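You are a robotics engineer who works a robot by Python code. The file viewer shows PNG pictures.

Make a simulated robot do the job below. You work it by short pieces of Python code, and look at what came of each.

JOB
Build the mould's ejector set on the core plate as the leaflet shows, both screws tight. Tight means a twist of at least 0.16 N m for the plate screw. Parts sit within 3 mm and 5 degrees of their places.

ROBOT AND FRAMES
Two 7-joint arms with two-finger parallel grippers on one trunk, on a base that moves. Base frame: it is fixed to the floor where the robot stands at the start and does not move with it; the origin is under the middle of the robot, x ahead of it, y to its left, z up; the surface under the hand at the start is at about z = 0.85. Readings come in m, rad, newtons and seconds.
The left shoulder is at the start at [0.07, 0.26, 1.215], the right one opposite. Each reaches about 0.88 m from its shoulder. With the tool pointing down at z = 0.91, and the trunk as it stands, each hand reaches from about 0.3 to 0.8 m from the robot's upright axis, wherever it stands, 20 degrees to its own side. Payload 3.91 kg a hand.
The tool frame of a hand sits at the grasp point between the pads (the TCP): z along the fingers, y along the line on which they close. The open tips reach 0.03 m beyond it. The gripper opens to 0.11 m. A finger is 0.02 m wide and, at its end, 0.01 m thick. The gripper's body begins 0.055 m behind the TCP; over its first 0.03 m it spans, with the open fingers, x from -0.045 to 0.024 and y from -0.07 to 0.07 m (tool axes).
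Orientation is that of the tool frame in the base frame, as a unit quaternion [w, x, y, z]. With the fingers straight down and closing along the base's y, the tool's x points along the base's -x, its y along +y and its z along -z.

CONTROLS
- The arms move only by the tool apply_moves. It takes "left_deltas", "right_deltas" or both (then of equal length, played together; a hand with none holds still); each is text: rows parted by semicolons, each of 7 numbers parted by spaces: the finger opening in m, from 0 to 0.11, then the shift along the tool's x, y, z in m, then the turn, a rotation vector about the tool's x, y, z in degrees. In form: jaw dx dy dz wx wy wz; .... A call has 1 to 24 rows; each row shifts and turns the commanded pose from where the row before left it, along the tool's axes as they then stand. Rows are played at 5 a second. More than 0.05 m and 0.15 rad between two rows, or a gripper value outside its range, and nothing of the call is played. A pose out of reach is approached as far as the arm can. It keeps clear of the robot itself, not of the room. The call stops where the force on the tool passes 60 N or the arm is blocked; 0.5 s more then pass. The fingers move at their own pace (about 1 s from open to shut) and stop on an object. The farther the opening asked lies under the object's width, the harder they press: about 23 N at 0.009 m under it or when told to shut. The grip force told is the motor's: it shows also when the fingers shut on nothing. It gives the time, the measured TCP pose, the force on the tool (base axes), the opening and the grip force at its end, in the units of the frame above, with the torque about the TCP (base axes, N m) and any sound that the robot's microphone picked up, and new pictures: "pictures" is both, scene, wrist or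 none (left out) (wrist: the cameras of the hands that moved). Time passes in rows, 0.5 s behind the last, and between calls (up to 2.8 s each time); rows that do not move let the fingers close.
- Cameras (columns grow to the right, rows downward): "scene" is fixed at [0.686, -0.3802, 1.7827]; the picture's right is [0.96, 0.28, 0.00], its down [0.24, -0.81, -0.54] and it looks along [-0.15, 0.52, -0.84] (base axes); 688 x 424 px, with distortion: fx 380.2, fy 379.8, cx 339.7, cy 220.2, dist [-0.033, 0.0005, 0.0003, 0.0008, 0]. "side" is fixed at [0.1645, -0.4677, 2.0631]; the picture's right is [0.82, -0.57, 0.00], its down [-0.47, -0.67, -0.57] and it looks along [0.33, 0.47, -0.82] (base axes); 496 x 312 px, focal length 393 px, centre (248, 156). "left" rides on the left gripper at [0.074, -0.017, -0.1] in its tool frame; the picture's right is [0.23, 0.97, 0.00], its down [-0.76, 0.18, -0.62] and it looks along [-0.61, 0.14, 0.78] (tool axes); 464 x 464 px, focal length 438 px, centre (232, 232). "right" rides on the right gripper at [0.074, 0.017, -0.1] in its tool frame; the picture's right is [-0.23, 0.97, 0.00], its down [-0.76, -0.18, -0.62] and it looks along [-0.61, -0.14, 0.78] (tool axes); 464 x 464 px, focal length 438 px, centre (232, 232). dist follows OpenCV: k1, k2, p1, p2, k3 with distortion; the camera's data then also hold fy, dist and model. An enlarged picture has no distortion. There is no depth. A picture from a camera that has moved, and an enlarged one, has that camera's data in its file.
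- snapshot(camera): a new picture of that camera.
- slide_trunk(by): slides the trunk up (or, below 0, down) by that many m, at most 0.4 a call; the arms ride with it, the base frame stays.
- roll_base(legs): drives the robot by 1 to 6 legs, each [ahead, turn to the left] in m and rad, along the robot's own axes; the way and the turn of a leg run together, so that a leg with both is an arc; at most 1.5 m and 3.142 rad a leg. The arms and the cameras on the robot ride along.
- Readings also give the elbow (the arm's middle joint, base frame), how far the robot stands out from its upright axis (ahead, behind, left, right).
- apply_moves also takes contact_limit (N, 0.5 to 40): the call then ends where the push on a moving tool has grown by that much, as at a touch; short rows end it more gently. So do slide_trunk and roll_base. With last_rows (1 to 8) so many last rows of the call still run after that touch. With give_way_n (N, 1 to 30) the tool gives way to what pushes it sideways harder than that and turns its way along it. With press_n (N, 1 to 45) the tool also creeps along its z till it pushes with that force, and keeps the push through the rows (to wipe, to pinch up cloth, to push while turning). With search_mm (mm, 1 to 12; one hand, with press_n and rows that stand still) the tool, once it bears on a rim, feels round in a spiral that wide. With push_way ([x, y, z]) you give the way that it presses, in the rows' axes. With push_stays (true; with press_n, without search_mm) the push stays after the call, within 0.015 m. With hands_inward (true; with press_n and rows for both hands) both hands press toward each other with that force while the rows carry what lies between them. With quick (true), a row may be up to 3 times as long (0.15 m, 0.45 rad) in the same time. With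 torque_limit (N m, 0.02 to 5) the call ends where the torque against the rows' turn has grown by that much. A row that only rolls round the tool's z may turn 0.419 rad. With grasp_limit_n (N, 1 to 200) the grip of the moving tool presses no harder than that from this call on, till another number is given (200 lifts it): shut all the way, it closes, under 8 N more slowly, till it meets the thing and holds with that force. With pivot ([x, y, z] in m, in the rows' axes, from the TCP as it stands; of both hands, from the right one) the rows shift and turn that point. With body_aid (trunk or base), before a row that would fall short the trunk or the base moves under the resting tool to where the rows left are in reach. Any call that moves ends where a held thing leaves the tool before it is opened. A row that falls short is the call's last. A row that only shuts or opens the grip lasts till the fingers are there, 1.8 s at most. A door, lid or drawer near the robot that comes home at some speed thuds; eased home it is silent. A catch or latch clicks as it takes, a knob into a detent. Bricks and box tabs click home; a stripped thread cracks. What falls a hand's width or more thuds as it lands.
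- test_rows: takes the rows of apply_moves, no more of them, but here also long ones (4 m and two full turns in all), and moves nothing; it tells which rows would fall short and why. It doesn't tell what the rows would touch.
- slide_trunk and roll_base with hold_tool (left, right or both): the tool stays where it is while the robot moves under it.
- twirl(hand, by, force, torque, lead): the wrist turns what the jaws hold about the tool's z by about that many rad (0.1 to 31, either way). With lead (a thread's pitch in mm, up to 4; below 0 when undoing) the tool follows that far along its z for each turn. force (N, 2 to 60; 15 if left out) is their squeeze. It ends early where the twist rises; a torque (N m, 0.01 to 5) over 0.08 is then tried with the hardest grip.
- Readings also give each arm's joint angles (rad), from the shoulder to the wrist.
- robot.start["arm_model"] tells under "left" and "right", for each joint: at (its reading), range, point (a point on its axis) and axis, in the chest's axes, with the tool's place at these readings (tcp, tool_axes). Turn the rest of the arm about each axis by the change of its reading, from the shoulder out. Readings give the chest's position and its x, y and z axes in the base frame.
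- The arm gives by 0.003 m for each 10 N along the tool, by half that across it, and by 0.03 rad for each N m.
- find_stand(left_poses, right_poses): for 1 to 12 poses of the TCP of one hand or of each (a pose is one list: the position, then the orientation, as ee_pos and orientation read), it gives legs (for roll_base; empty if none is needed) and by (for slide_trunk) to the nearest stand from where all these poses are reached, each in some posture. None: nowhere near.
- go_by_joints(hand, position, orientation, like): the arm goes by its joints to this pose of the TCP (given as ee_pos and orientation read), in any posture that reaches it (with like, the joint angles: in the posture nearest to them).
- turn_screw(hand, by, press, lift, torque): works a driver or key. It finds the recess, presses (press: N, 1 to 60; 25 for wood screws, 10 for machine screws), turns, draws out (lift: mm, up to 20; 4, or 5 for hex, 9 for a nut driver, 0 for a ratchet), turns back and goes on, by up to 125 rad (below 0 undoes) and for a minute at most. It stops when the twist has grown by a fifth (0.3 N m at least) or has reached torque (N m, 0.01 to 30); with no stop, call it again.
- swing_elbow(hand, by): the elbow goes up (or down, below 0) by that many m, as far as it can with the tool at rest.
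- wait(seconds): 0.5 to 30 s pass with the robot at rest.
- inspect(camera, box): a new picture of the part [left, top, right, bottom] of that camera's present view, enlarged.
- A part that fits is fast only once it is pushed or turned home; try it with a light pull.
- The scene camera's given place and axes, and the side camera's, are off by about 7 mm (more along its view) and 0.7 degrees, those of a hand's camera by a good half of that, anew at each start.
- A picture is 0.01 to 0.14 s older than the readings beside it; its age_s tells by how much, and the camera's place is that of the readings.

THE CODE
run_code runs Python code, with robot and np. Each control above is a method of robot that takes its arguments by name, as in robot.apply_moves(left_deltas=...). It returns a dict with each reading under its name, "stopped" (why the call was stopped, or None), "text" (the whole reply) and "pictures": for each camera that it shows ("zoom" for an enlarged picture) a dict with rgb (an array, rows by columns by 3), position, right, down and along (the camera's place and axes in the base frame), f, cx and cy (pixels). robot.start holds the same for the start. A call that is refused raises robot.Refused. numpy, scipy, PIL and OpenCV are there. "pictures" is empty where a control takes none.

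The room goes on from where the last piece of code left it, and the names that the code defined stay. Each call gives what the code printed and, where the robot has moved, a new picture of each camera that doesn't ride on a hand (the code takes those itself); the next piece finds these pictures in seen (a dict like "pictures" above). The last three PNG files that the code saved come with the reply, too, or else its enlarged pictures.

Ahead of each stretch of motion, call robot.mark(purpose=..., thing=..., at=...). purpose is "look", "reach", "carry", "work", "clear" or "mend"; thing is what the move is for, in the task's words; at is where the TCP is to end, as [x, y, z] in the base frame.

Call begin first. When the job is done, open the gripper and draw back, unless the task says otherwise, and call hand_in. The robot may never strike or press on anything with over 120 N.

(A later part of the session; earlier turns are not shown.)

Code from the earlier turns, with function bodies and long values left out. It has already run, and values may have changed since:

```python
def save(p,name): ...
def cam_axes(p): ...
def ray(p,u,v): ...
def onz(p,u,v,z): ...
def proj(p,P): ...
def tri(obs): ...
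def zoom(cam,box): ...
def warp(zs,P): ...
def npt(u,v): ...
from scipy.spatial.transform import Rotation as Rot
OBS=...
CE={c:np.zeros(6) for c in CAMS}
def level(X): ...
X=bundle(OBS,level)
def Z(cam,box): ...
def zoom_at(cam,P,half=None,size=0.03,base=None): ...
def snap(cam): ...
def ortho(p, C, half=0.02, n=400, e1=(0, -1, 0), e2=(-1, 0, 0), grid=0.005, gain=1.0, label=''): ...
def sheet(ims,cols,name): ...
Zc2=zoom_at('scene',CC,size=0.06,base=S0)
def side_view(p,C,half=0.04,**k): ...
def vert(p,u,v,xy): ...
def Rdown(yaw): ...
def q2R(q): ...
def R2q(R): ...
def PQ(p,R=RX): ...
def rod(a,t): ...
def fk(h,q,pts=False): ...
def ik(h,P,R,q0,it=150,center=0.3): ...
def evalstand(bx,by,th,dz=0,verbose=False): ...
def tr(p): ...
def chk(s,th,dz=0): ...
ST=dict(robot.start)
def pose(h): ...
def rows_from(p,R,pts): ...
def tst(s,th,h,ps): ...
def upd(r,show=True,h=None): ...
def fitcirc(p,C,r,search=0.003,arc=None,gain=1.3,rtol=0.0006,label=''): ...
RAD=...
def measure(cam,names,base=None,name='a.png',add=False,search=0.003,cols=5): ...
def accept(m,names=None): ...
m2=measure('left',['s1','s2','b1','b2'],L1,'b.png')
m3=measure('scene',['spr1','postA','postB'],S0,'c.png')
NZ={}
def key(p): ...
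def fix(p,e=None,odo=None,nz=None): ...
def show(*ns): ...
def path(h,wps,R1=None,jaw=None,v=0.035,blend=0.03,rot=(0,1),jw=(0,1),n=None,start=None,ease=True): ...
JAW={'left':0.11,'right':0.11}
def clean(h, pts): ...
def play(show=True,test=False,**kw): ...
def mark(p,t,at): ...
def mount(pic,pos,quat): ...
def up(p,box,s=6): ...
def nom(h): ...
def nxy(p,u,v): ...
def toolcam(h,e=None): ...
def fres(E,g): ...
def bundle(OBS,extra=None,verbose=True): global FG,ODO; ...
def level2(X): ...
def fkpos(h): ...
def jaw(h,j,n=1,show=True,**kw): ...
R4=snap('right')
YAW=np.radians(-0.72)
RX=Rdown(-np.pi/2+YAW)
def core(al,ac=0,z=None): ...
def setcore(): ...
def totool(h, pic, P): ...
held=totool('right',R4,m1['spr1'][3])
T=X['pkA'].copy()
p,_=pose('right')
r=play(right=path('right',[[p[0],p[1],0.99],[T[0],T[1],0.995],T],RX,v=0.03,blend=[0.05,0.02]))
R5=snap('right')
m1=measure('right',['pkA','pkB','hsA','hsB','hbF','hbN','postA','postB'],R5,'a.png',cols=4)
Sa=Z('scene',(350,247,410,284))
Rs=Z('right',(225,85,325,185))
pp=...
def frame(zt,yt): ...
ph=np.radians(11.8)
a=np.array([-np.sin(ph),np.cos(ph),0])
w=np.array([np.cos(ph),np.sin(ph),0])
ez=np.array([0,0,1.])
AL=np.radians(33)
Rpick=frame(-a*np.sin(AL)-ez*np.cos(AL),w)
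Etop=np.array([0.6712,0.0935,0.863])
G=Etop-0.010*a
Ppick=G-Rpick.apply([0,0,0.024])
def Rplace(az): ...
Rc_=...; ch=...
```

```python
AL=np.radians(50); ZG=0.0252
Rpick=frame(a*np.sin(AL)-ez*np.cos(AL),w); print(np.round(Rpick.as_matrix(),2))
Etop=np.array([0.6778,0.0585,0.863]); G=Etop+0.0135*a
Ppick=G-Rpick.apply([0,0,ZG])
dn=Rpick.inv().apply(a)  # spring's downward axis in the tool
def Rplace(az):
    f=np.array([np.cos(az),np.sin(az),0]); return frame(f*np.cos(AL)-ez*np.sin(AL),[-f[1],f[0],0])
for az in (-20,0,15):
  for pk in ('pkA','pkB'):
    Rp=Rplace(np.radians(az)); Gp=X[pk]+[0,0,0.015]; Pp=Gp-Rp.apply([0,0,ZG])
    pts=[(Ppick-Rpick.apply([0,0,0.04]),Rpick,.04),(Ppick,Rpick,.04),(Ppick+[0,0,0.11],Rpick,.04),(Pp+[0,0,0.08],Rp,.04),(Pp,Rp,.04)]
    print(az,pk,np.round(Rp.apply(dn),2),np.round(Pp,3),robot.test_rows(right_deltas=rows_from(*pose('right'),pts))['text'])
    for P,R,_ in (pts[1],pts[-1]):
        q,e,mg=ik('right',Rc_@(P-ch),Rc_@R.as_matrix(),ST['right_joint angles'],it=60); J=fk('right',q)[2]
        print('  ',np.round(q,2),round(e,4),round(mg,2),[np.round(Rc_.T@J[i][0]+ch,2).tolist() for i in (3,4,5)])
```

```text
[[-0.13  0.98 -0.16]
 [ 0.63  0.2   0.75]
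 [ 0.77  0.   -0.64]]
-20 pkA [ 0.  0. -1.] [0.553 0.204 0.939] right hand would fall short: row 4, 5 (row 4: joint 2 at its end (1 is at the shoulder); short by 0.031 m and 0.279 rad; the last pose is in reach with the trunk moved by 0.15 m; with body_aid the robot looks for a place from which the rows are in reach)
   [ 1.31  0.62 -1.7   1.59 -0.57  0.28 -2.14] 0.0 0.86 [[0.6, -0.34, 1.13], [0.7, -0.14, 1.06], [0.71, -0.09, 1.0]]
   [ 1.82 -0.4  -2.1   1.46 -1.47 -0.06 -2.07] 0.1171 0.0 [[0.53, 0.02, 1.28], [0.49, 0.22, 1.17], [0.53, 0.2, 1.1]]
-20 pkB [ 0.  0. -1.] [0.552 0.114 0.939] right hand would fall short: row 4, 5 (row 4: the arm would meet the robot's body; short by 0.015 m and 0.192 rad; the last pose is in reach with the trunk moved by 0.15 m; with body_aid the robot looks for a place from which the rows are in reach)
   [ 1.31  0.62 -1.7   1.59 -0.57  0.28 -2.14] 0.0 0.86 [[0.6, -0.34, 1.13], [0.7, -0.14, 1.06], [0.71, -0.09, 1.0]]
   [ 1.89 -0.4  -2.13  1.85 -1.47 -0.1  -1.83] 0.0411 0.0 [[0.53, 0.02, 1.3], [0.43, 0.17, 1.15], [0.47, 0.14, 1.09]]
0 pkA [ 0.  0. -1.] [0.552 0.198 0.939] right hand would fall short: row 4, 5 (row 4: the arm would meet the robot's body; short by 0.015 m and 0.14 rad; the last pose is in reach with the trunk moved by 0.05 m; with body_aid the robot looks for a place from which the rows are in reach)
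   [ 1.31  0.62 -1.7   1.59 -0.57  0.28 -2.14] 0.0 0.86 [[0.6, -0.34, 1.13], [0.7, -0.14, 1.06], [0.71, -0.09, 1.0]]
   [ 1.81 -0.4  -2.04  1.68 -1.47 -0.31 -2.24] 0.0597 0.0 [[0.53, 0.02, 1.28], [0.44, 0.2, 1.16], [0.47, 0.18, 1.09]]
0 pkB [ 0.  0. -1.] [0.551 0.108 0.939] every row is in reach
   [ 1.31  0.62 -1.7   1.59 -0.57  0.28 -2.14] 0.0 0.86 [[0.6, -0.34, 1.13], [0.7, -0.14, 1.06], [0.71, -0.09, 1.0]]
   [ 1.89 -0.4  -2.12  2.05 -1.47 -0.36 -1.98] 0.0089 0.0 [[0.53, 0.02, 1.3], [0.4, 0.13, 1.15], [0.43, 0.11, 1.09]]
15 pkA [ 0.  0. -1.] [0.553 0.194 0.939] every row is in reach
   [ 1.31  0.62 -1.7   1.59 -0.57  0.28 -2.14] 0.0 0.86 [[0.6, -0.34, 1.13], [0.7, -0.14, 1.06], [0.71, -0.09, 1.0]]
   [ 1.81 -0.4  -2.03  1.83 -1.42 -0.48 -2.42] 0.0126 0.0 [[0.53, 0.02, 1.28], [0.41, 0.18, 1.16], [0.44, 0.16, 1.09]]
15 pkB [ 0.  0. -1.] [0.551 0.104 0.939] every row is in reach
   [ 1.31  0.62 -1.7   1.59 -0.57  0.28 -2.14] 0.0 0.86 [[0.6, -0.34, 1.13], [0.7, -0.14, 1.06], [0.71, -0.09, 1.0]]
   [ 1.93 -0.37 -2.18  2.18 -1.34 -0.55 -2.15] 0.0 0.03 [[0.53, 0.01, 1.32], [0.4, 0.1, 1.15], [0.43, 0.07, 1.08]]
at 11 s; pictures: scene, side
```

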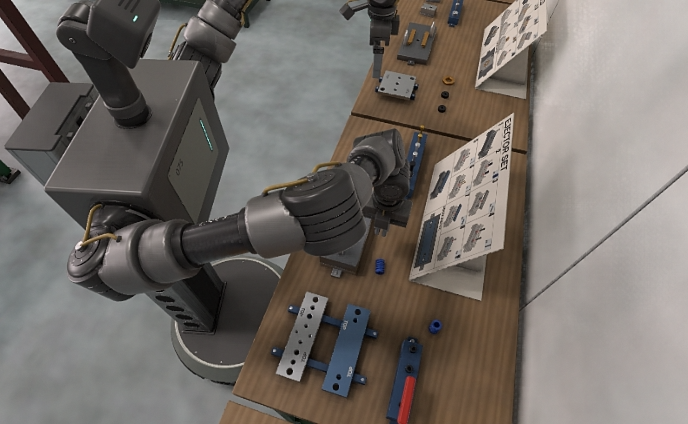

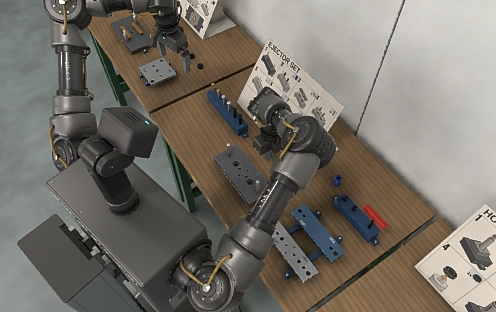

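```python
JAW['right']=0.0124
Rp=Rplace(np.radians(25)); Gp=X['pkA']+[0,0,0.015]; Pp=Gp-Rp.apply([0,0,ZG])
pts=[(Ppick-Rpick.apply([0,0,0.04]),Rpick,.04),(Ppick,Rpick,.04),(Ppick+[0,0,0.11],Rpick,.04),(Pp+[0,0,0.08],Rp,.04),(Pp,Rp,.04)]
print(robot.test_rows(right_deltas=rows_from(*pose('right'),pts))['text'])
H=Ppick-Rpick.apply([0,0,0.02])+[0,0,0.015]
mark('mend','spring',Ppick)
r=play(right=path('right',[H+[0,0,0.05],H],Rpick,0.048,v=0.025,blend=0.04,rot=(0,0.85),jw=(0,0.5)),grasp_limit_n=200)
def tp(h,pic):
    # picture re-posed on the present TCP reading and the calibrated mount
    p,R=pose(h); t,A=toolcam(h); q=dict(pic); q['position']=p+R.apply(t); q['right'],q['down'],q['along']=R.apply(A); q['cam']='none'; return q
CE['none']=np.zeros(6)
_fix=fix
def fix(p,*a_,**k): return p if p['cam']=='none' else _fix(p,*a_,**k)
R6=snap('right'); save(R6,'b.png')
zz=zoom_at('right',G,size=0.035,base=R6)
sheet([ortho(tp('right',zz),G,half=0.03,n=600,e1=w,e2=-a),ortho(Sa,G,half=0.03,n=600,e1=w,e2=-a)],2,'a.png')
```

```text
every row is in reach
right t 13.5 p [0.682  0.0399 0.9074] z [-0.1524  0.7489] yaw -78.29 F [-0.5, 0.5, -0.1] M [0.01, 0.01, -0.04] jaw 0.0482 0.0 stop: None
  err mm [-0.1  2.1  0.3] rot [-0.13 -0.13 -0.21] rows 10
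   ["right joints allow a turn about the tool's z of: [5.411, -1.222]"]
at 13 s; pictures: scene, side, b.png, a.png
```

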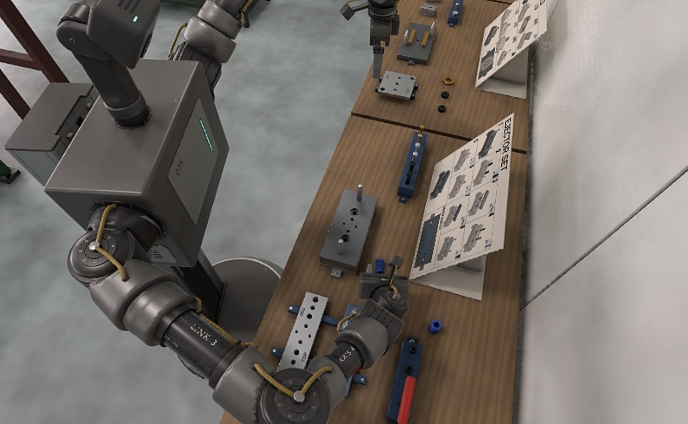

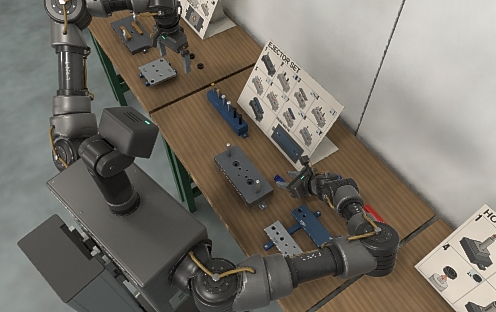

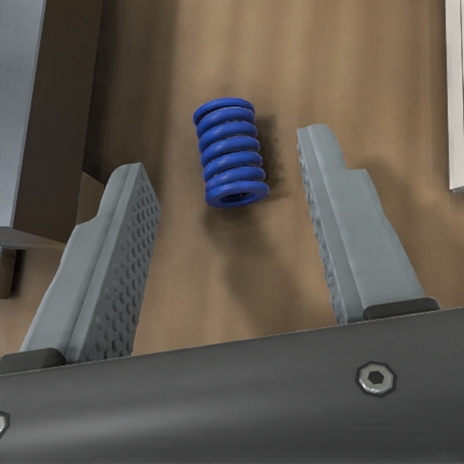

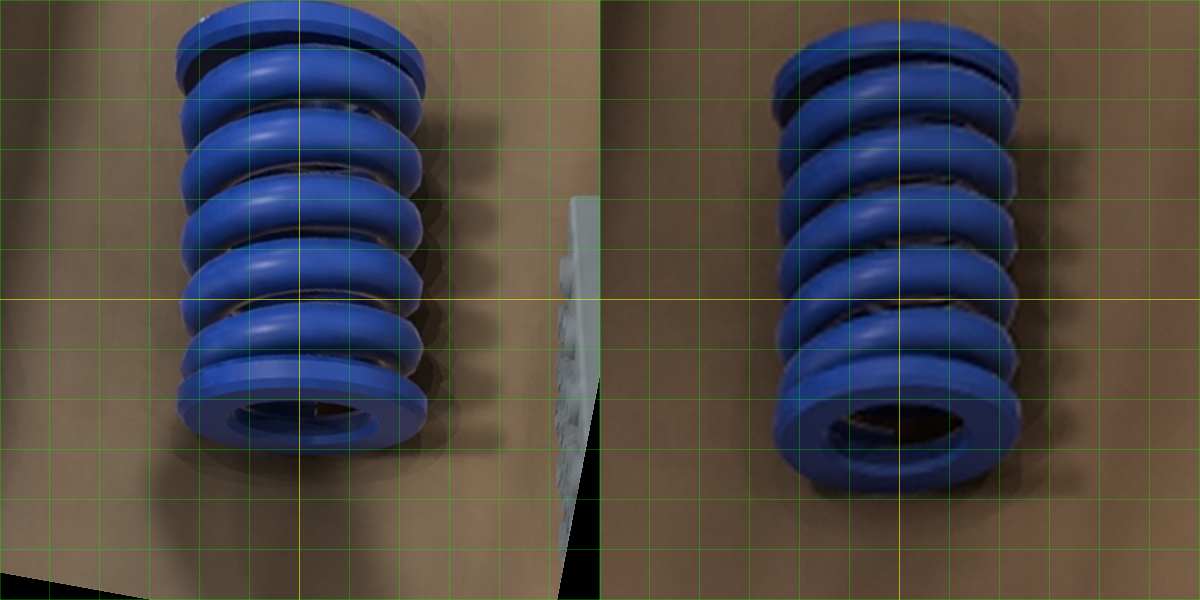

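```python
G=G+0.002*a+0.0002*w; Ppick=G-Rpick.apply([0,0,ZG])
mark('mend','spring',Ppick)
r=play(right=path('right',[Ppick],Rpick,v=0.01),contact_limit=6)
if not r['stopped']:
    r=jaw('right',0.0)
R7=snap('right'); save(R7,'b.png')
zz=zoom_at('right',G,size=0.035,base=R7)
sheet([ortho(tp('right',zz),G,half=0.03,n=600,e1=w,e2=-a)],1,'a.png')
```

```text
right t 15.5 p [0.6791 0.0535 0.8789] z [-0.1599  0.749 ] yaw -77.74 F [0.2, -0.5, -0.6] M [-0.03, -0.05, 0.03] jaw 0.0482 0.0 stop: None
  err mm [ 0.3 -1.3 -0.3] rot [ 0.01 -0.1   0.34] rows 6
   ["right joints allow a turn about the tool's z of: [5.411, -1.222]"]
right t 16.2 p [0.6793 0.0537 0.8786] z [-0.1592  0.7488] yaw -77.86 F [0.2, -0.7, 0.4] M [0.0, 0.02, 0.02] jaw 0.024 22.5 stop: None
at 16 s; pictures: scene, side, b.png, a.png
```

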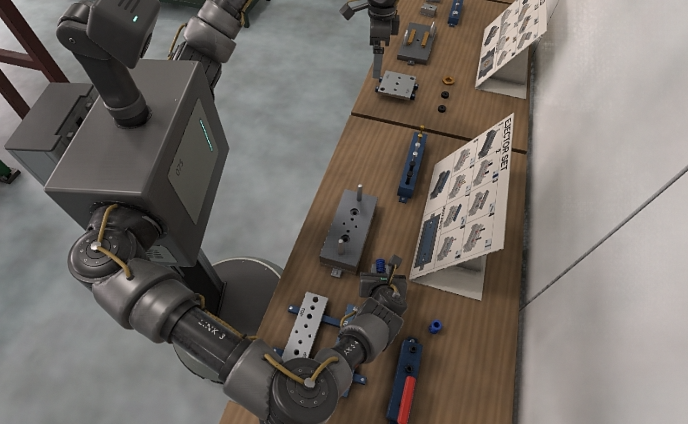

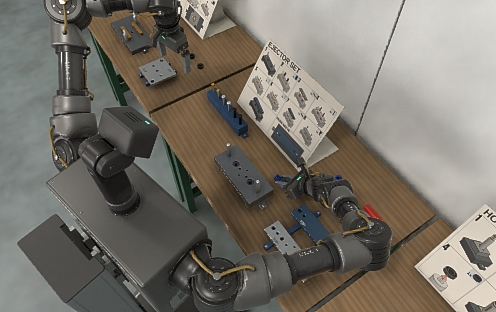

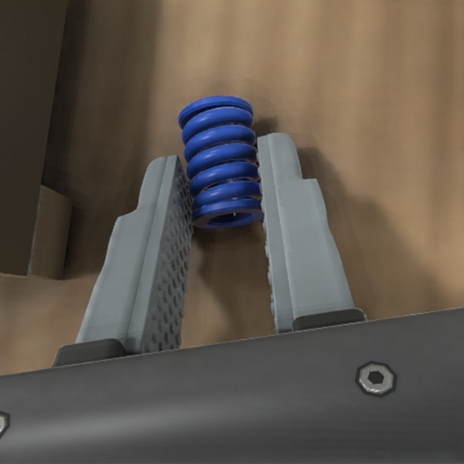

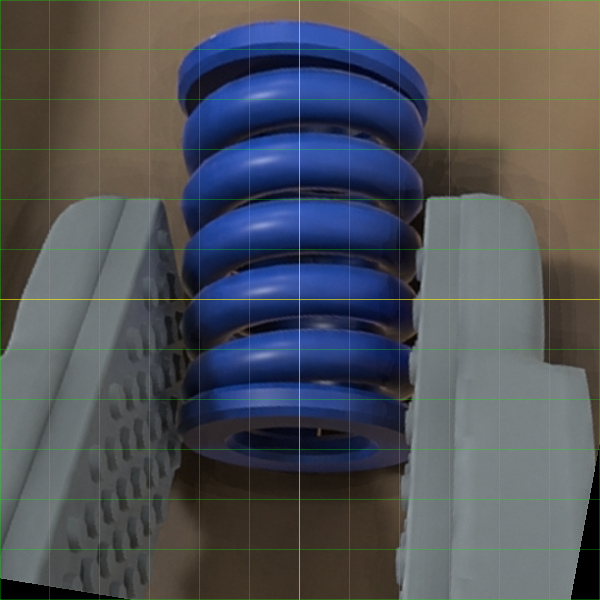

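```python
p,R=pose('right')
Gt=R.inv().apply(G-p); at_=R.inv().apply(a); wt=R.inv().apply(w)
def heldview(h,Pt,e1t,e2t,half=0.03,n=500,gain=1.0,b=None):
    p,R=pose(h); b=snap(h) if b is None else b; P=p+R.apply(Pt); zz=zoom_at(h,P,size=half*1.25,base=b)
    return ortho(tp(h,zz),P,half=half,n=n,e1=R.apply(e1t),e2=R.apply(e2t),gain=gain)
v0=heldview('right',Gt,wt,-at_)
mark('mend','spring',Pp)
r=play(right=path('right',[p+[0,0,0.045]],v=0.012))
v1=heldview('right',Gt,wt,-at_); sheet([v0,v1],2,'a.png')
```

```text
right t 17.9 p [0.6782 0.0545 0.9237] z [-0.1592  0.7488] yaw -77.86 F [-0.4, -0.3, -0.1] M [-0.01, -0.02, 0.02] jaw 0.024 23.0 stop: None
  err mm [-1.1  0.8  0.1] rot [0. 0. 0.] rows 7
   ["right joints allow a turn about the tool's z of: [5.236, -1.222]"]
at 18 s; pictures: scene, side, a.png
```

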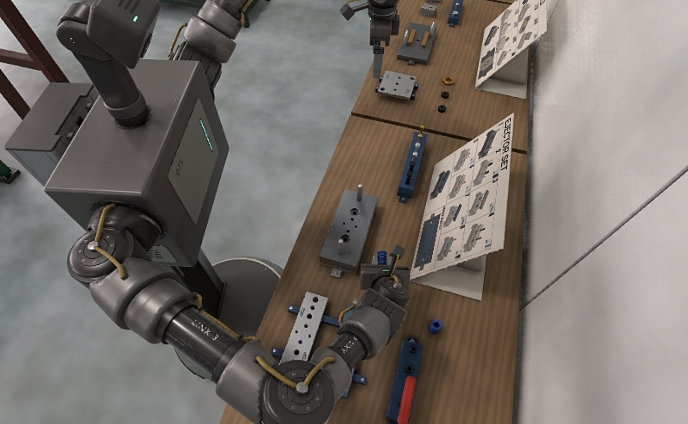

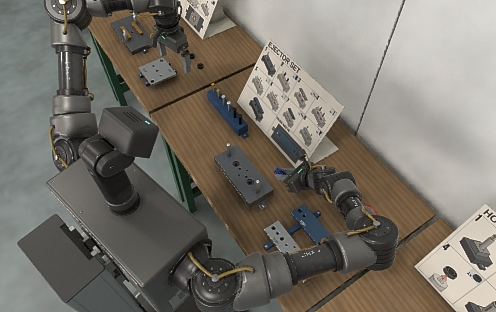

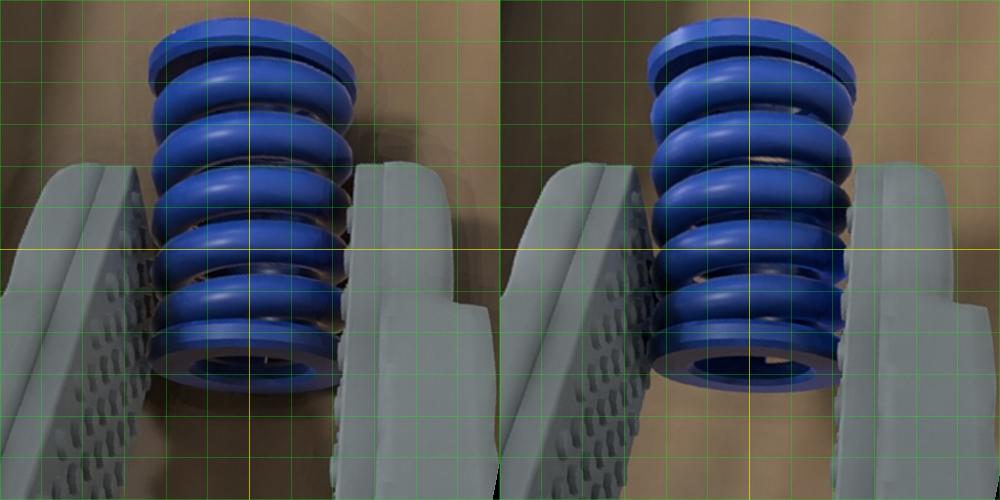

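```python
def boxpts(lo,hi,s=0.006):
    g=[np.linspace(l,h_,max(2,int((h_-l)/s)+1)) for l,h_ in zip(lo,hi)]; P=np.stack(np.meshgrid(*g),-1).reshape(-1,3)
    return P[np.any((P==lo)|(P==hi),axis=1)]
def handpts(h,j):
    s=1 if h=='right' else -1
    parts={'body':np.vstack([boxpts([-.045,-.07,-.085],[.024,.07,-.055]),boxpts([-.06,-.055,-.14],[.035,.055,-.085],.01),boxpts([-.05,-.05,-.25],[.05,.05,-.14],.012)]),
     'cam':boxpts([.06,.017*s-.025,-.14],[.11,.017*s+.025,-.085],.008),
     'fing':np.vstack([boxpts([-.01,j/2,.012],[.01,j/2+.01,.03],.004),boxpts([-.01,-j/2-.01,.012],[.01,-j/2,.03],.004),boxpts([-.012,j/2,-.055],[.012,j/2+.017,.012]),boxpts([-.012,-j/2-.017,-.055],[.012,-j/2,.012])])}
    return parts
def sd_box(P,lo,hi):
    d=np.maximum(np.array(lo)-P,P-np.array(hi)); return np.linalg.norm(np.maximum(d,0),axis=1)+np.minimum(d.max(1),0)
def sd_cyl(P,c,r,top):
    d=np.stack([np.linalg.norm(P[:,:2]-c[:2],axis=1)-r,P[:,2]-top],1); return np.linalg.norm(np.maximum(d,0),axis=1)+np.minimum(d.max(1),0)
def sd_leaf(P):
    n=np.array([-0.862,0,0.507]); d1=(P-[0.755,0,0.851])@n; d2=np.maximum(0.06-P[:,1],P[:,1]-0.485); d3=P[:,2]-1.11
    d=np.stack([d1,d2,d3],1); return np.linalg.norm(np.maximum(d,0),axis=1)+np.minimum(d.max(1),0)
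OB={'table':lambda P:P[:,2]-0.8505,'core':lambda P:sd_box(P,[.516,.038,.85],[.619,.268,.905]),'postA':lambda P:sd_cyl(P,X['postA'],.007,.97),'postB':lambda P:sd_cyl(P,X['postB'],.007,.97),
'leaf':sd_leaf,'pins':lambda P:sd_box(P,[.681,.342,.85],[.70,.56,.94]),'keyrack':lambda P:sd_box(P,[.772,-.272,.85],[.818,-.104,.889]),'key':lambda P:sd_box(P,[.783,-.295,.948],[.806,-.195,.972])}
def clear(h,pts,j=None,lim=0.03):
    best={}
    for P,R,jj in pts:
        for nm,Q in handpts(h,jj if j is None else j).items():
            W=R.apply(Q)+P
            for o,f in OB.items(): best[(nm,o)]=min(best.get((nm,o),9),f(W).min())
    print('clear mm',{k:round(float(v)*1e3) for k,v in best.items() if v<lim})
p,R=pose('right')
Rp=Rot.align_vectors([[0,0,-1]],[Rplace(np.radians(25)).apply(at_)])[0]*Rplace(np.radians(25))
Pp=X['pkA']+[0,0,0.0215-0.006]-Rp.apply(Gt)
pts=path('right',[[0.672,0.075,1.02],Pp+[0.005,-0.01,0.095],Pp+[0,0,0.026]],Rp,v=0.02,blend=[0.06,0.04],rot=(0.03,0.8))
clear('right',pts,0.024); clear('right',[(Pp,Rp,0.036)]); play(right=pts,test=True)
```

```text
clear mm {('fing', 'postA'): 13}
clear mm {('fing', 'core'): 6, ('fing', 'postA'): 8}
23 every row is in reach
at 18 s; pictures: scene, side
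```

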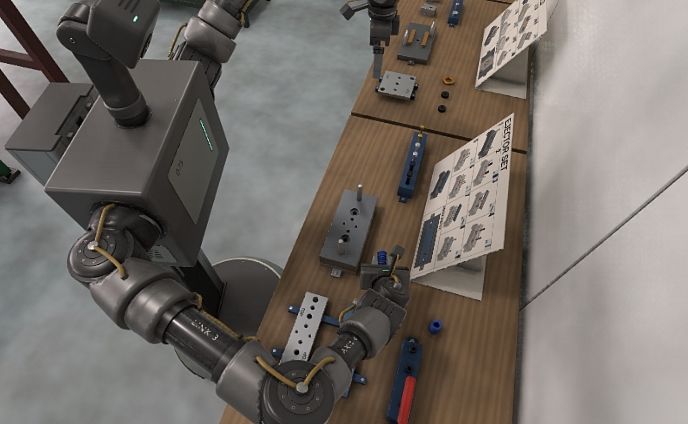

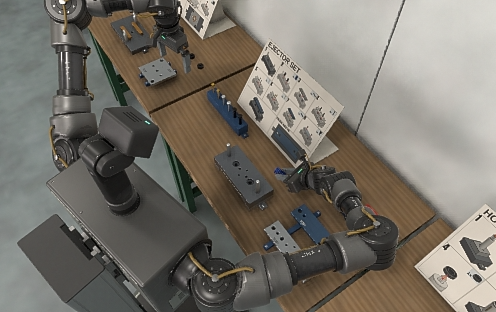

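```python
mark('mend','spring',Pp)
r=play(right=pts)
R8=snap('right'); save(R8,'b.png')
v1=heldview('right',Gt,wt,-at_,b=R8); sheet([v0,v1],2,'c.png')
m1=measure('right',['pkA','pkB','hsA','hsB','hbF','hbN','postA'],R8,'a.png',cols=4)
```

```text
right t 23.0 p [0.5542 0.1922 0.9678] z [0.5853 0.2694] yaw 24.89 F [0.2, -0.5, -0.6] M [0.0, 0.03, 0.03] jaw 0.024 23.2 stop: None
  err mm [0.3 0.3 1. ] rot [ 0.19  0.01 -0.18] rows 23
   ["right joints allow a turn about the tool's z of: [5.585, -0.349]"]
pkB out of view
hsB out of view
at 23 s; pictures: scene, side, b.png, c.png, a.png
```

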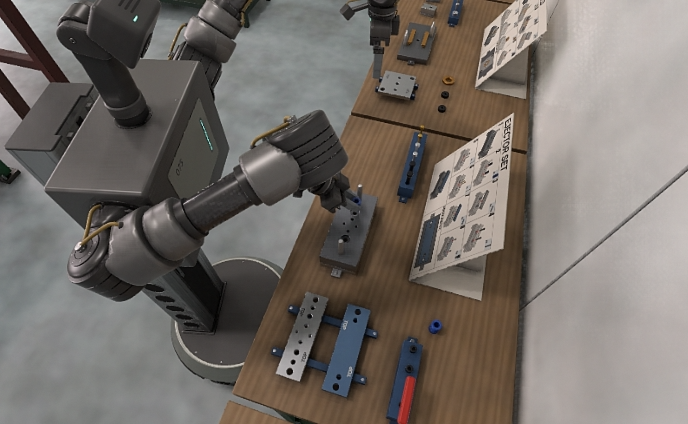

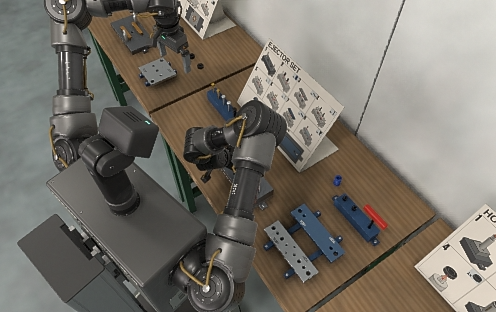

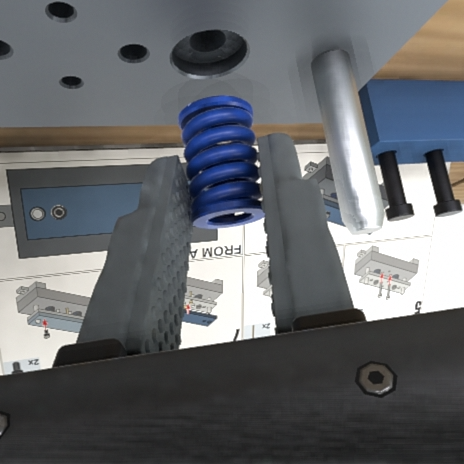

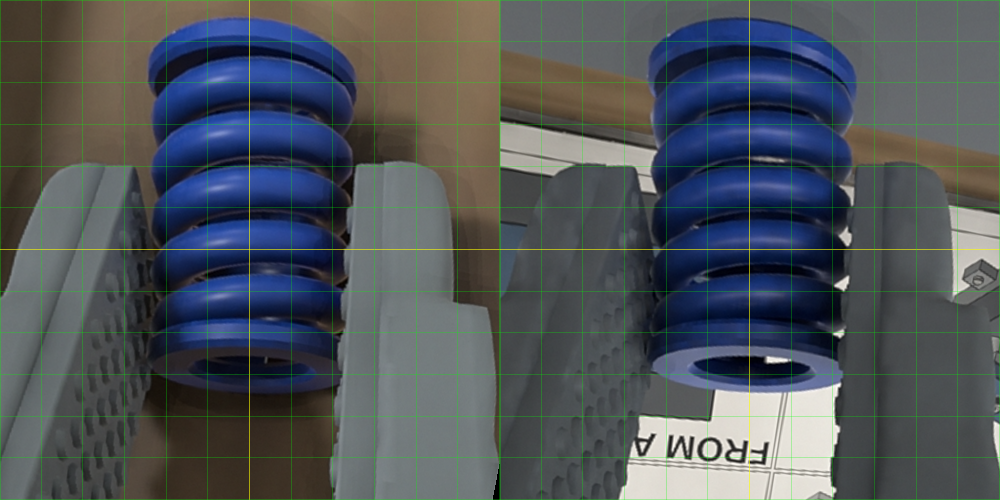

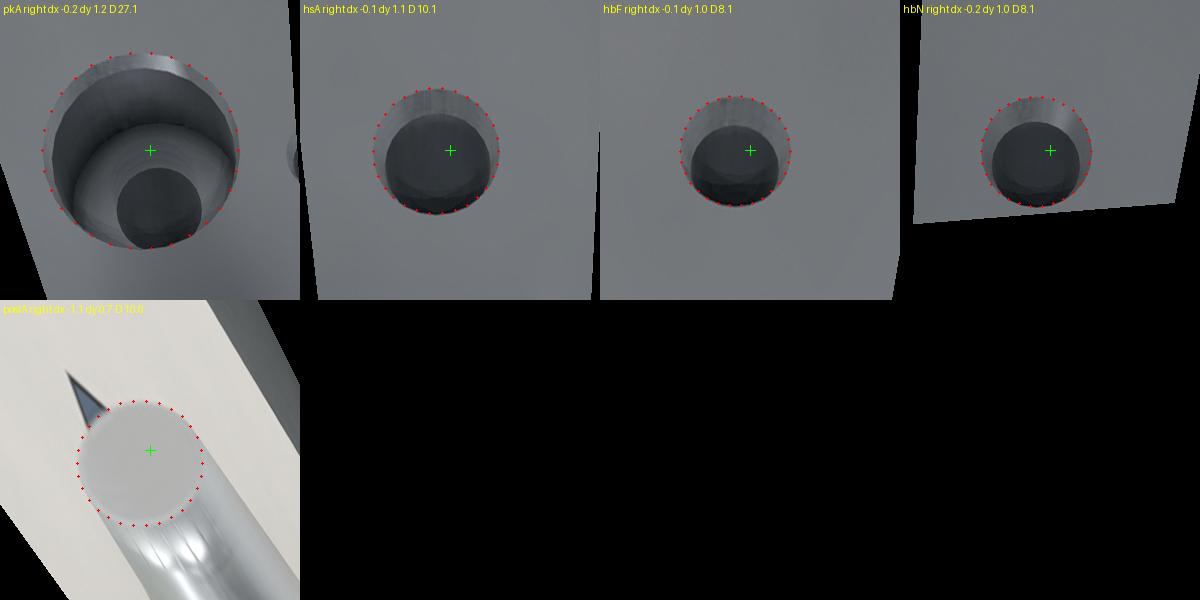

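```python
accept(m1,['pkA','hsA','hbF','hbN'])
ms=measure('scene',['pkB','hsA','hsB','hbF','hbN'],None,None)
for n in ('pkA','pkB','hsA','hsB','hbF','hbN'):
    P,uv,im=fitcirc(Zc2,X[n],RAD[n],arc=(100,400) if n=='pkB' else None); print(n,np.round((P-X[n])*1e3,1)); OBS.setdefault(n,[]).append((Zc2,uv[0],uv[1]))
def level3(X):
    out=level2(X); u=(X['postA']-X['postB']); u=u/np.linalg.norm(u); w_=np.array([u[1],-u[0],0]); c=(X['postA']+X['postB'])/2; c=np.array([c[0],c[1],X['c_pp'][2]])
    for n,al,ac in (('pkA',.045,0),('pkB',-.045,0),('hsA',.02,0),('hsB',-.02,0),('hbF',0,.017),('hbN',0,-.017)):
        if n in X: out+=list((X[n]-(c+al*u+ac*w_))/0.00015)
    return out
bundle(OBS,level3); show('postA','postB','pkA','pkB','hbF','hbN')
p,R=pose('right')
o,d=ray(fix(m1['pkA'][0]),*m1['pkA'][1:3]); 
def seen_at(h,m,z):
    return onz(tp(h,m[0]),m[1],m[2],z)
PK=seen_at('right',m1['pkA'],X['pkA'][2]); Bt=Gt+0.0215*at_+0.0003*wt; B=p+R.apply(Bt)
print('pocket',PK,'spring bottom',B,'axis',R.apply(at_), 'nz',NZ[key(R8)])
Sz=zoom_at('scene',X['pkA']+[0,0,0.02],size=0.03); save(Sz,'b.png')
sheet([ortho(Sz,X['pkA'],half=0.025,n=500),ortho(Sz,[X['pkA'][0],X['pkA'][1],B[2]],half=0.025,n=500,gain=1.4)],2,'a.png')
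```

```text
pkA [-0.2  0.8  0. ]
pkB [-0.1  0.6  0. ]
hsA [-0.2  0.9  0. ]
hsB [-0.2  0.8  0. ]
hbF [-0.1  0.8  0. ]
hbN [-0.2  0.8  0. ]
cost 61.2 odo [ 0.23 -0.54 -0.64] finger [ 9.71  0.9  29.72] fres 0.8
scene [ 1.7 -0.4 -4. ] [ 0.08  0.29 -0.52]
side [-2.  -2.6 -4.8] [-0.   -0.19 -0.26]
right [ 2.2 -2.3  4.8] [-0.17  0.07  0.16]
left [4.7 1.7 9.7] [0.16 0.21 0.1 ]
nz [('r', [-1.2, -0.4, -0.4, 0.3, -0.5, 0.1]), ('l', [0.1, -0.2, 0.1, 0.3, 0.2, 0.1]), ('r', [-0.2, 0.2, 0.0, -0.2, -0.4, -0.1]), ('r', [0.1, -0.0, 0.0, 0.0, 0.1, 0.0]), ('r', [-0.5, 0.2, 0.1, -0.1, -0.2, -0.2])]
[('r_c1', 'side', [-0.9, 2.7]), ('kr1', 'side', [1.2, -3.5])]
postA [0.5685 0.2439 0.9695]
postB [0.5664 0.0638 0.9695]
pkA [0.568  0.1989 0.9051]
pkB [0.567  0.1088 0.905 ]
hbF [0.5844 0.1537 0.9051]
hbN [0.5505 0.1541 0.9051]
pocket [0.56759067 0.20010715 0.90507828] spring bottom [0.56835554 0.19888112 0.92581442] axis [-1.40604644e-04  3.28399282e-03 -9.99994598e-01] nz [-4.69081578e-04  2.41014243e-04  9.70082815e-05 -1.44128833e-04
 -2.00072486e-04 -1.65158559e-04]
at 23 s; pictures: b.png, a.png
```

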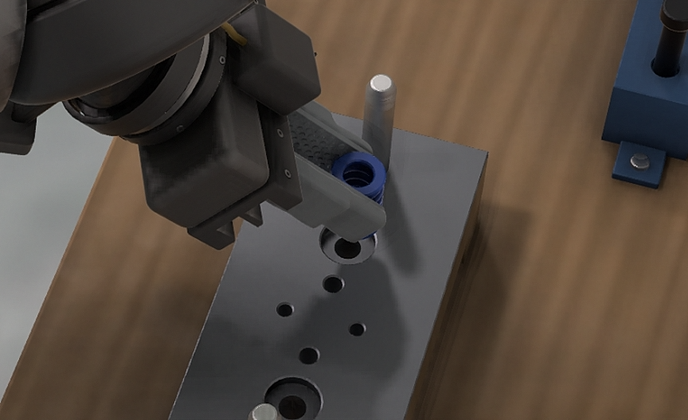

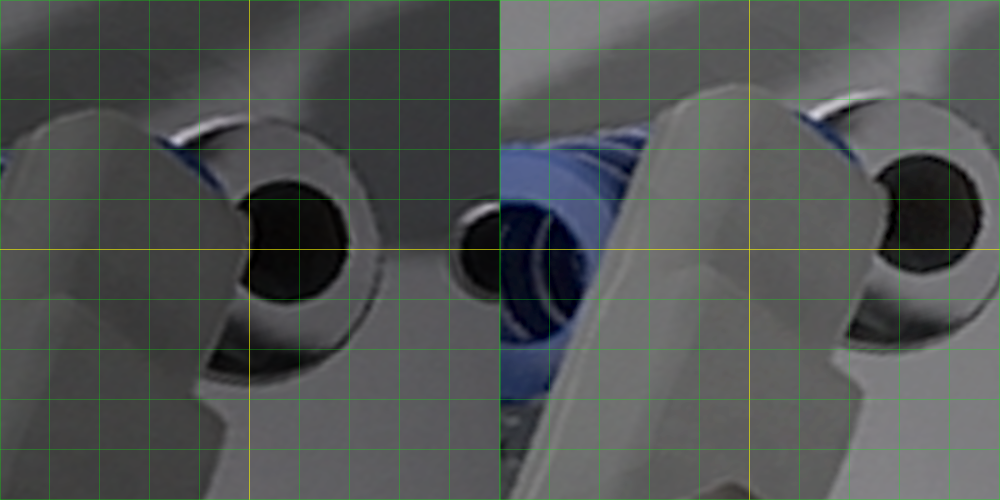

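```python
P,uv,im=fitcirc(Sz,[X['pkA'][0],X['pkA'][1],B[2]+0.0352],0.0124,arc=(100,330)); save(im,'a.png'); print('top rel. pocket (scene)',np.round((P-X['pkA'])*1e3,1))
print('hand cam rel',np.round((B-PK)*1e3,1))
```

```text
top rel. pocket (scene) [ 2.8 -1.1 55.9]
hand cam rel [ 0.8 -1.2 20.7]
at 23 s; pictures: a.png
```

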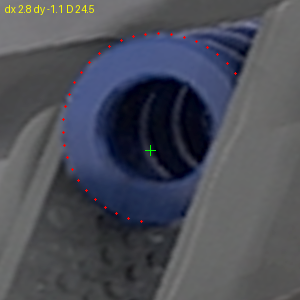

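```python
p,R=pose('right'); d=np.array([-0.0021,0.0007,0])
mark('mend','spring',p+d+[0,0,-0.027])
r=play(right=path('right',[p+d+[0,0,-0.012],p+d+[0,0,-0.028]],v=0.005,blend=0.004),contact_limit=4)
print('went down',(p-pose('right')[0])[2])
R9=snap('right'); zz=zoom_at('right',X['pkA']+[0,0,0.01],size=0.03,base=R9); save(zz,'a.png')
save(zoom_at('scene',X['pkA']+[0,0,0.01],size=0.03),'b.png')
```

```text
right t 25.3 p [0.5528 0.1915 0.9423] z [0.5858 0.2676] yaw 24.94 F [0.6, -0.6, 0.1] M [0.03, -0.02, 0.01] jaw 0.024 22.7 stop: stopped in row 8 (right hand): the force on the tool changed by as much as was asked; the commanded pose now lies on the row's line, as far along as the tool got
  err mm [ 0.7 -1.4  2.5] rot [-0.11 -0.02 -0.04] rows 8
   ["right joints allow a turn about the tool's z of: [5.585, -0.349]", "stopped in row 8 (right hand): the force on the tool changed by as much as was asked; the commanded pose now lies on the row's line, as far along as the tool got"]
went down 0.025499999999999967
at 25 s; pictures: scene, side, a.png, b.png
```

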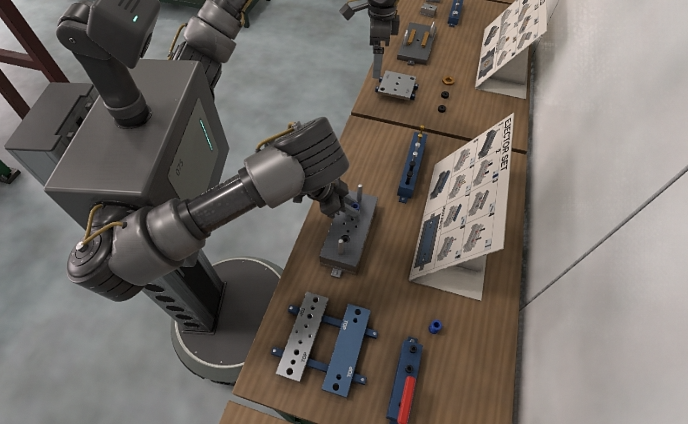

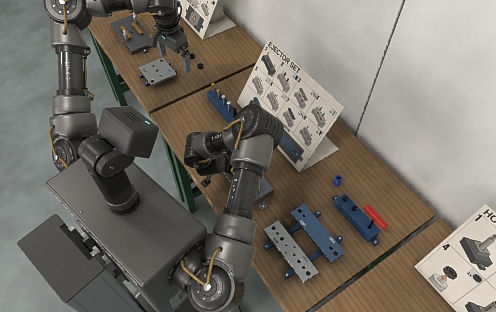

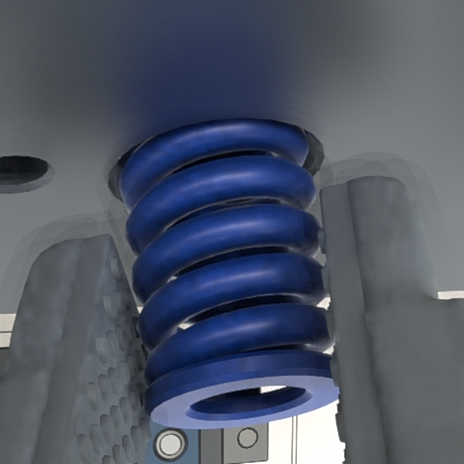

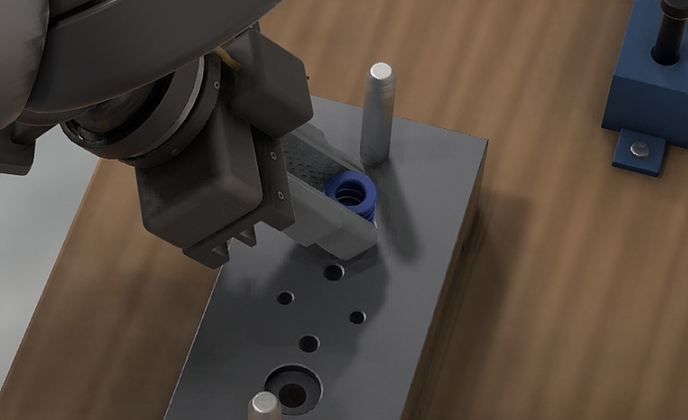

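```python
p,R=pose('right')
mark('clear','spring',p+[0,0,0.09])
r=jaw('right',0.036)
RS=Rdown(np.radians(-25))
T=X['spr2'].copy(); T[2]=0.945
pts=path('right',[p+[0,0,0.10],[0.70,0.06,1.05],[T[0],T[1],1.02],T],RS,0.046,v=0.04,blend=[0.03,0.08,0.05],rot=(0.15,0.85),jw=(0.3,0.7))
clear('right',pts)
mark('reach','spring',[T[0],T[1],0.892])
r=play(right=pts)
R10=snap('right'); save(R10,'b.png')
m1=measure('right',['spr2'],R10,'a.png')
S_=snap('scene'); X['sprA']=X['pkA']+[0,0,0.029]; RAD['sprA']=0.0124
m2=measure('scene',['sprA'],S_,None); m3=measure('side',['sprA'],None,None)
print(tri([(fix(m2['sprA'][0]),*m2['sprA'][1:3]),(fix(m3['sprA'][0]),*m3['sprA'][1:3])]),X['pkA']); save(m2['sprA'][0],'c.png')
```

```text
right t 25.8 p [0.5529 0.1918 0.9421] z [0.5858 0.2676] yaw 24.94 F [-0.3, 0.2, -0.7] M [0.03, -0.04, 0.0] jaw 0.0359 0.0 stop: None
clear mm {('fing', 'core'): 20, ('fing', 'postA'): 9}
Traceback (most recent call last):
  File "code41", line 10, in <module>
    r=play(right=pts)
  File "code22", line 43, in play
    if 'every row is in reach' not in t: raise Exception(t)
                                         ^^^^^^^^^^^^^^^^^^
Exception: right hand would fall short: row 14 (row 14: joint 3, 7 at its end (1 is at the shoulder); short by 0.011 m and 0.0 rad; another posture of the arm reaches the last pose; with body_aid the robot looks for a place from which the rows are in reach)
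at 26 s; pictures: scene, side
```

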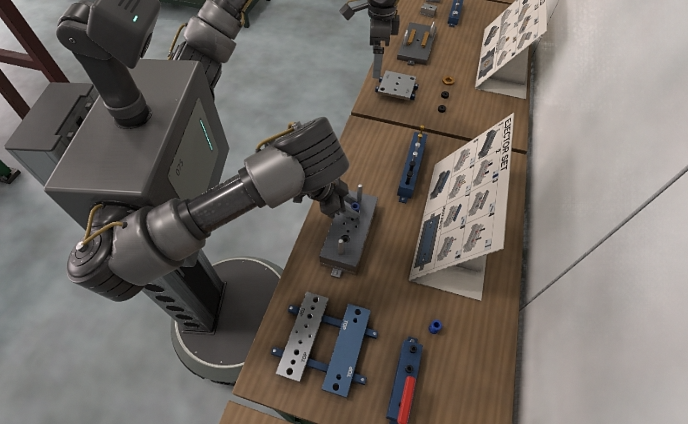

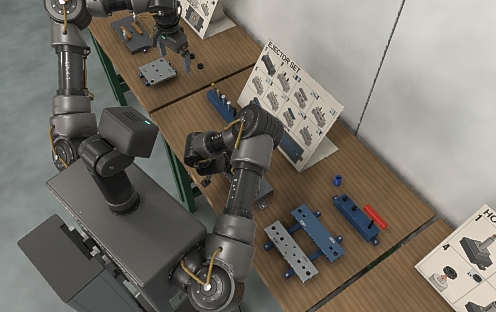

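```python
for yw in (-40,-50,-60):
    RS=Rdown(np.radians(yw))
    pts=path('right',[p+[0,0,0.10],[0.70,0.05,1.04],[T[0],T[1],1.0],T],RS,0.046,v=0.04,blend=[0.03,0.08,0.05],rot=(0.15,0.8),jw=(0.3,0.7))
    print(yw); clear('right',pts+[(T-[0,0,0.055],RS,0.046)],lim=0.04); play(right=pts+[(T-[0,0,0.055],RS,0.046)],test=True)
```

```text
-40
clear mm {('body', 'leaf'): 32, ('cam', 'leaf'): 29, ('fing', 'table'): 9, ('fing', 'core'): 19, ('fing', 'postA'): 9, ('fing', 'keyrack'): 21}
18 every row is in reach
-50
clear mm {('body', 'leaf'): 34, ('cam', 'leaf'): 15, ('fing', 'table'): 9, ('fing', 'core'): 18, ('fing', 'postA'): 9, ('fing', 'keyrack'): 24}
20 every row is in reach
-60
clear mm {('body', 'leaf'): 34, ('cam', 'leaf'): 2, ('fing', 'table'): 9, ('fing', 'core'): 17, ('fing', 'postA'): 9, ('fing', 'keyrack'): 28}
21 every row is in reach
at 26 s; pictures: scene, side
```

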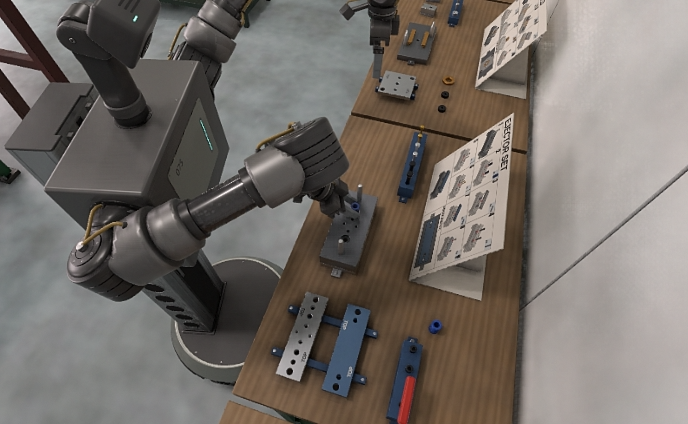

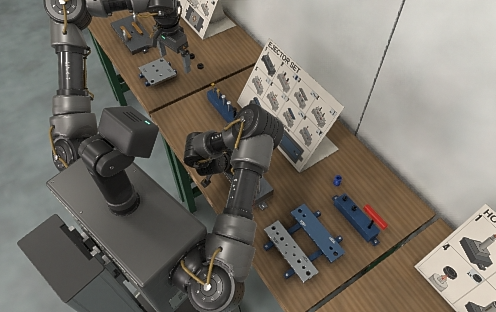

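```python
RS=Rdown(np.radians(-40))
pts=path('right',[p+[0,0,0.10],[0.70,0.05,1.04],[T[0],T[1],1.0],T],RS,0.046,v=0.04,blend=[0.03,0.08,0.05],rot=(0.15,0.8),jw=(0.3,0.7))
mark('reach','spring',[T[0],T[1],0.894])
r=play(right=pts)
R10=snap('right'); save(R10,'b.png')
m1=measure('right',['spr2'],R10,'a.png')
S_=snap('scene'); X['sprA']=X['pkA']+[0,0,0.029]; RAD['sprA']=0.0124
m2=measure('scene',['sprA'],S_,None); m3=measure('side',['sprA'],None,None)
print(tri([(fix(m2['sprA'][0]),*m2['sprA'][1:3]),(fix(m3['sprA'][0]),*m3['sprA'][1:3])]),X['pkA']); save(m2['sprA'][0],'c.png')
```

```text
right t 29.7 p [ 0.8407 -0.0453  0.9434] z [-0.0012  0.0026] yaw -39.73 F [-0.7, -1.1, -0.4] M [0.03, 0.01, -0.01] jaw 0.0459 0.0 stop: None
  err mm [ 0.2  0.1 -1.6] rot [0.15 0.07 0.27] rows 17
   ["right joints allow a turn about the tool's z of: [6.283, -0.175]"]
(array([0.56769931, 0.19916751, 0.93400464]), [0.0002, 0.0002]) [0.56799931 0.19888369 0.90507828]
at 30 s; pictures: scene, side, b.png, a.png, c.png
```

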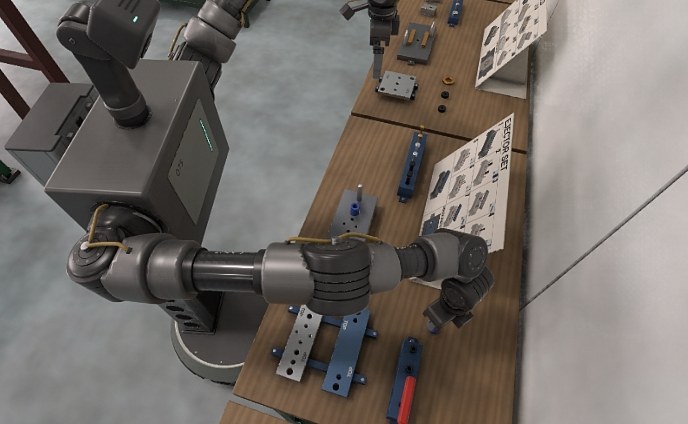

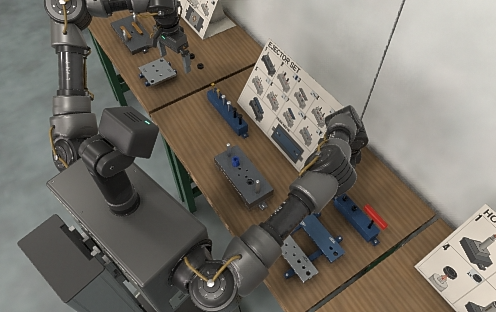

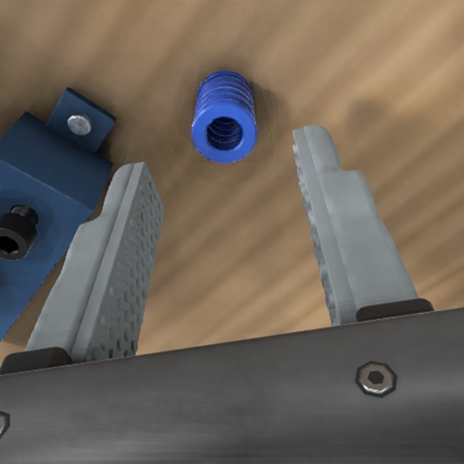

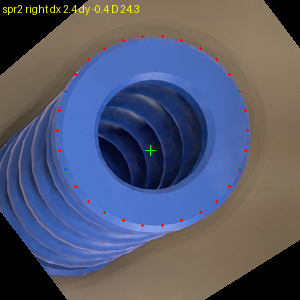

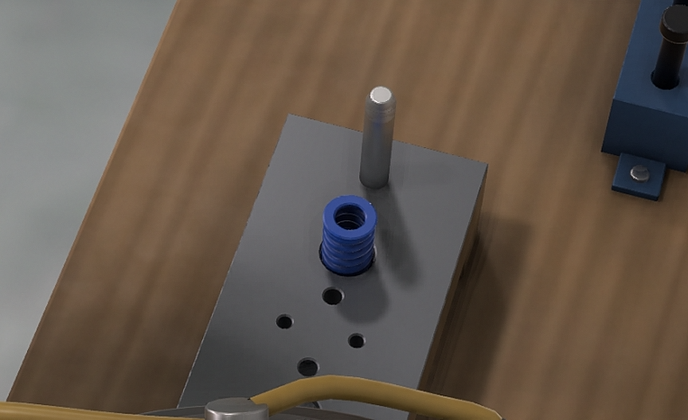

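```python
m4=measure('right',['sc1'],R10,'c.png',search=0.005)
accept(m1)
T=seen_at('right',m1['spr2'],0.8852); print(T); T[2]=0.895
mark('reach','spring',T)
r=play(right=path('right',[[T[0],T[1],0.925],T],RS,v=0.015))
r=jaw('right',0.0)
R11=snap('right'); save(R11,'b.png')
m1=measure('right',['spr2'],R11,'a.png',search=0.004)
p,R=pose('right'); St=R.inv().apply(seen_at('right',m1['spr2'],0.8852)-p); print('spring top in tool',np.round(St*1e3,1))
```

```text
sc1 out of view
[ 0.84113076 -0.0458091   0.8852    ]
right t 31.2 p [ 0.8417 -0.0464  0.8962] z [-0.0024  0.0051] yaw -39.99 F [-0.6, -0.8, 0.7] M [0.0, 0.01, 0.01] jaw 0.0459 0.1 stop: None
  err mm [ 0.6 -0.6  1.2] rot [0.29 0.14 0.01] rows 6
   ["right joints allow a turn about the tool's z of: [6.283, -0.175]"]
right t 32.0 p [ 0.8407 -0.0463  0.8973] z [ 0.0005 -0.0044] yaw -40.13 F [-0.4, 0.2, 0.3] M [0.05, -0.01, -0.04] jaw 0.0231 22.6 stop: None
spring top in tool [ 0.1 -0.4 12.1]
at 32 s; pictures: scene, side, b.png, a.png
```

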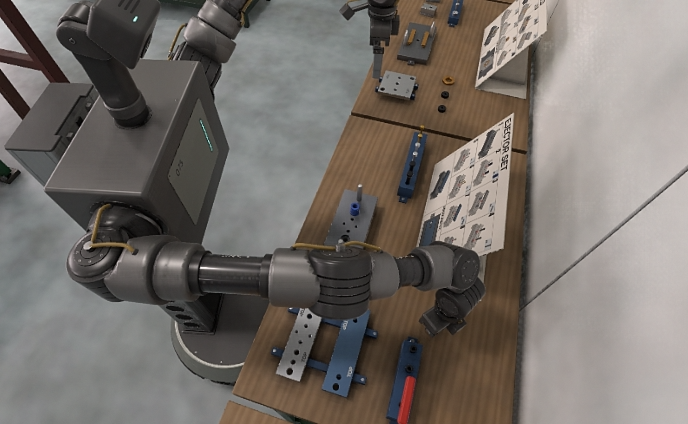

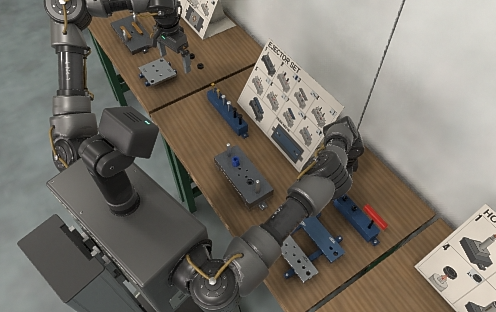

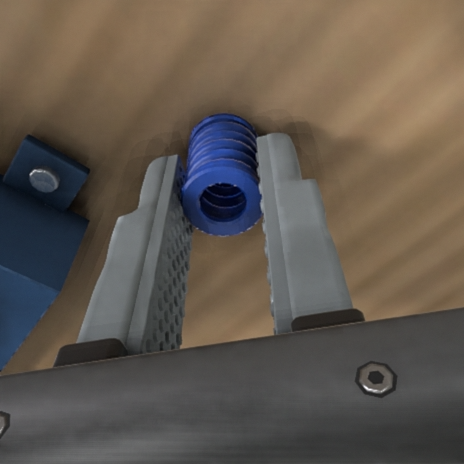

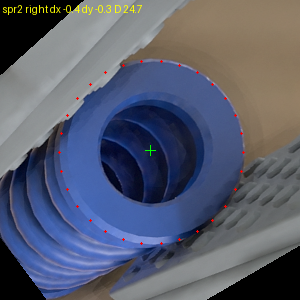

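```python
Ct=St+[0,0,0.012]
v0=heldview('right',Ct,[0,1,0],[0,0,-1],half=0.04)
T=X['pkB'].copy()
mark('carry','spring',[T[0],T[1],0.946])
r=play(right=path('right',[p+[0,0,0.025]],v=0.008))
v1=heldview('right',Ct,[0,1,0],[0,0,-1],half=0.04); sheet([v0,v1],2,'a.png')
```

```text
right t 33.4 p [ 0.8412 -0.0459  0.9199] z [ 0.0005 -0.0044] yaw -40.13 F [0.5, -0.7, -1.1] M [0.0, -0.01, -0.03] jaw 0.0231 23.1 stop: None
  err mm [ 0.5  0.4 -2.4] rot [0. 0. 0.] rows 5
   ["right joints allow a turn about the tool's z of: [6.283, -0.175]"]
at 33 s; pictures: scene, side, a.png
```

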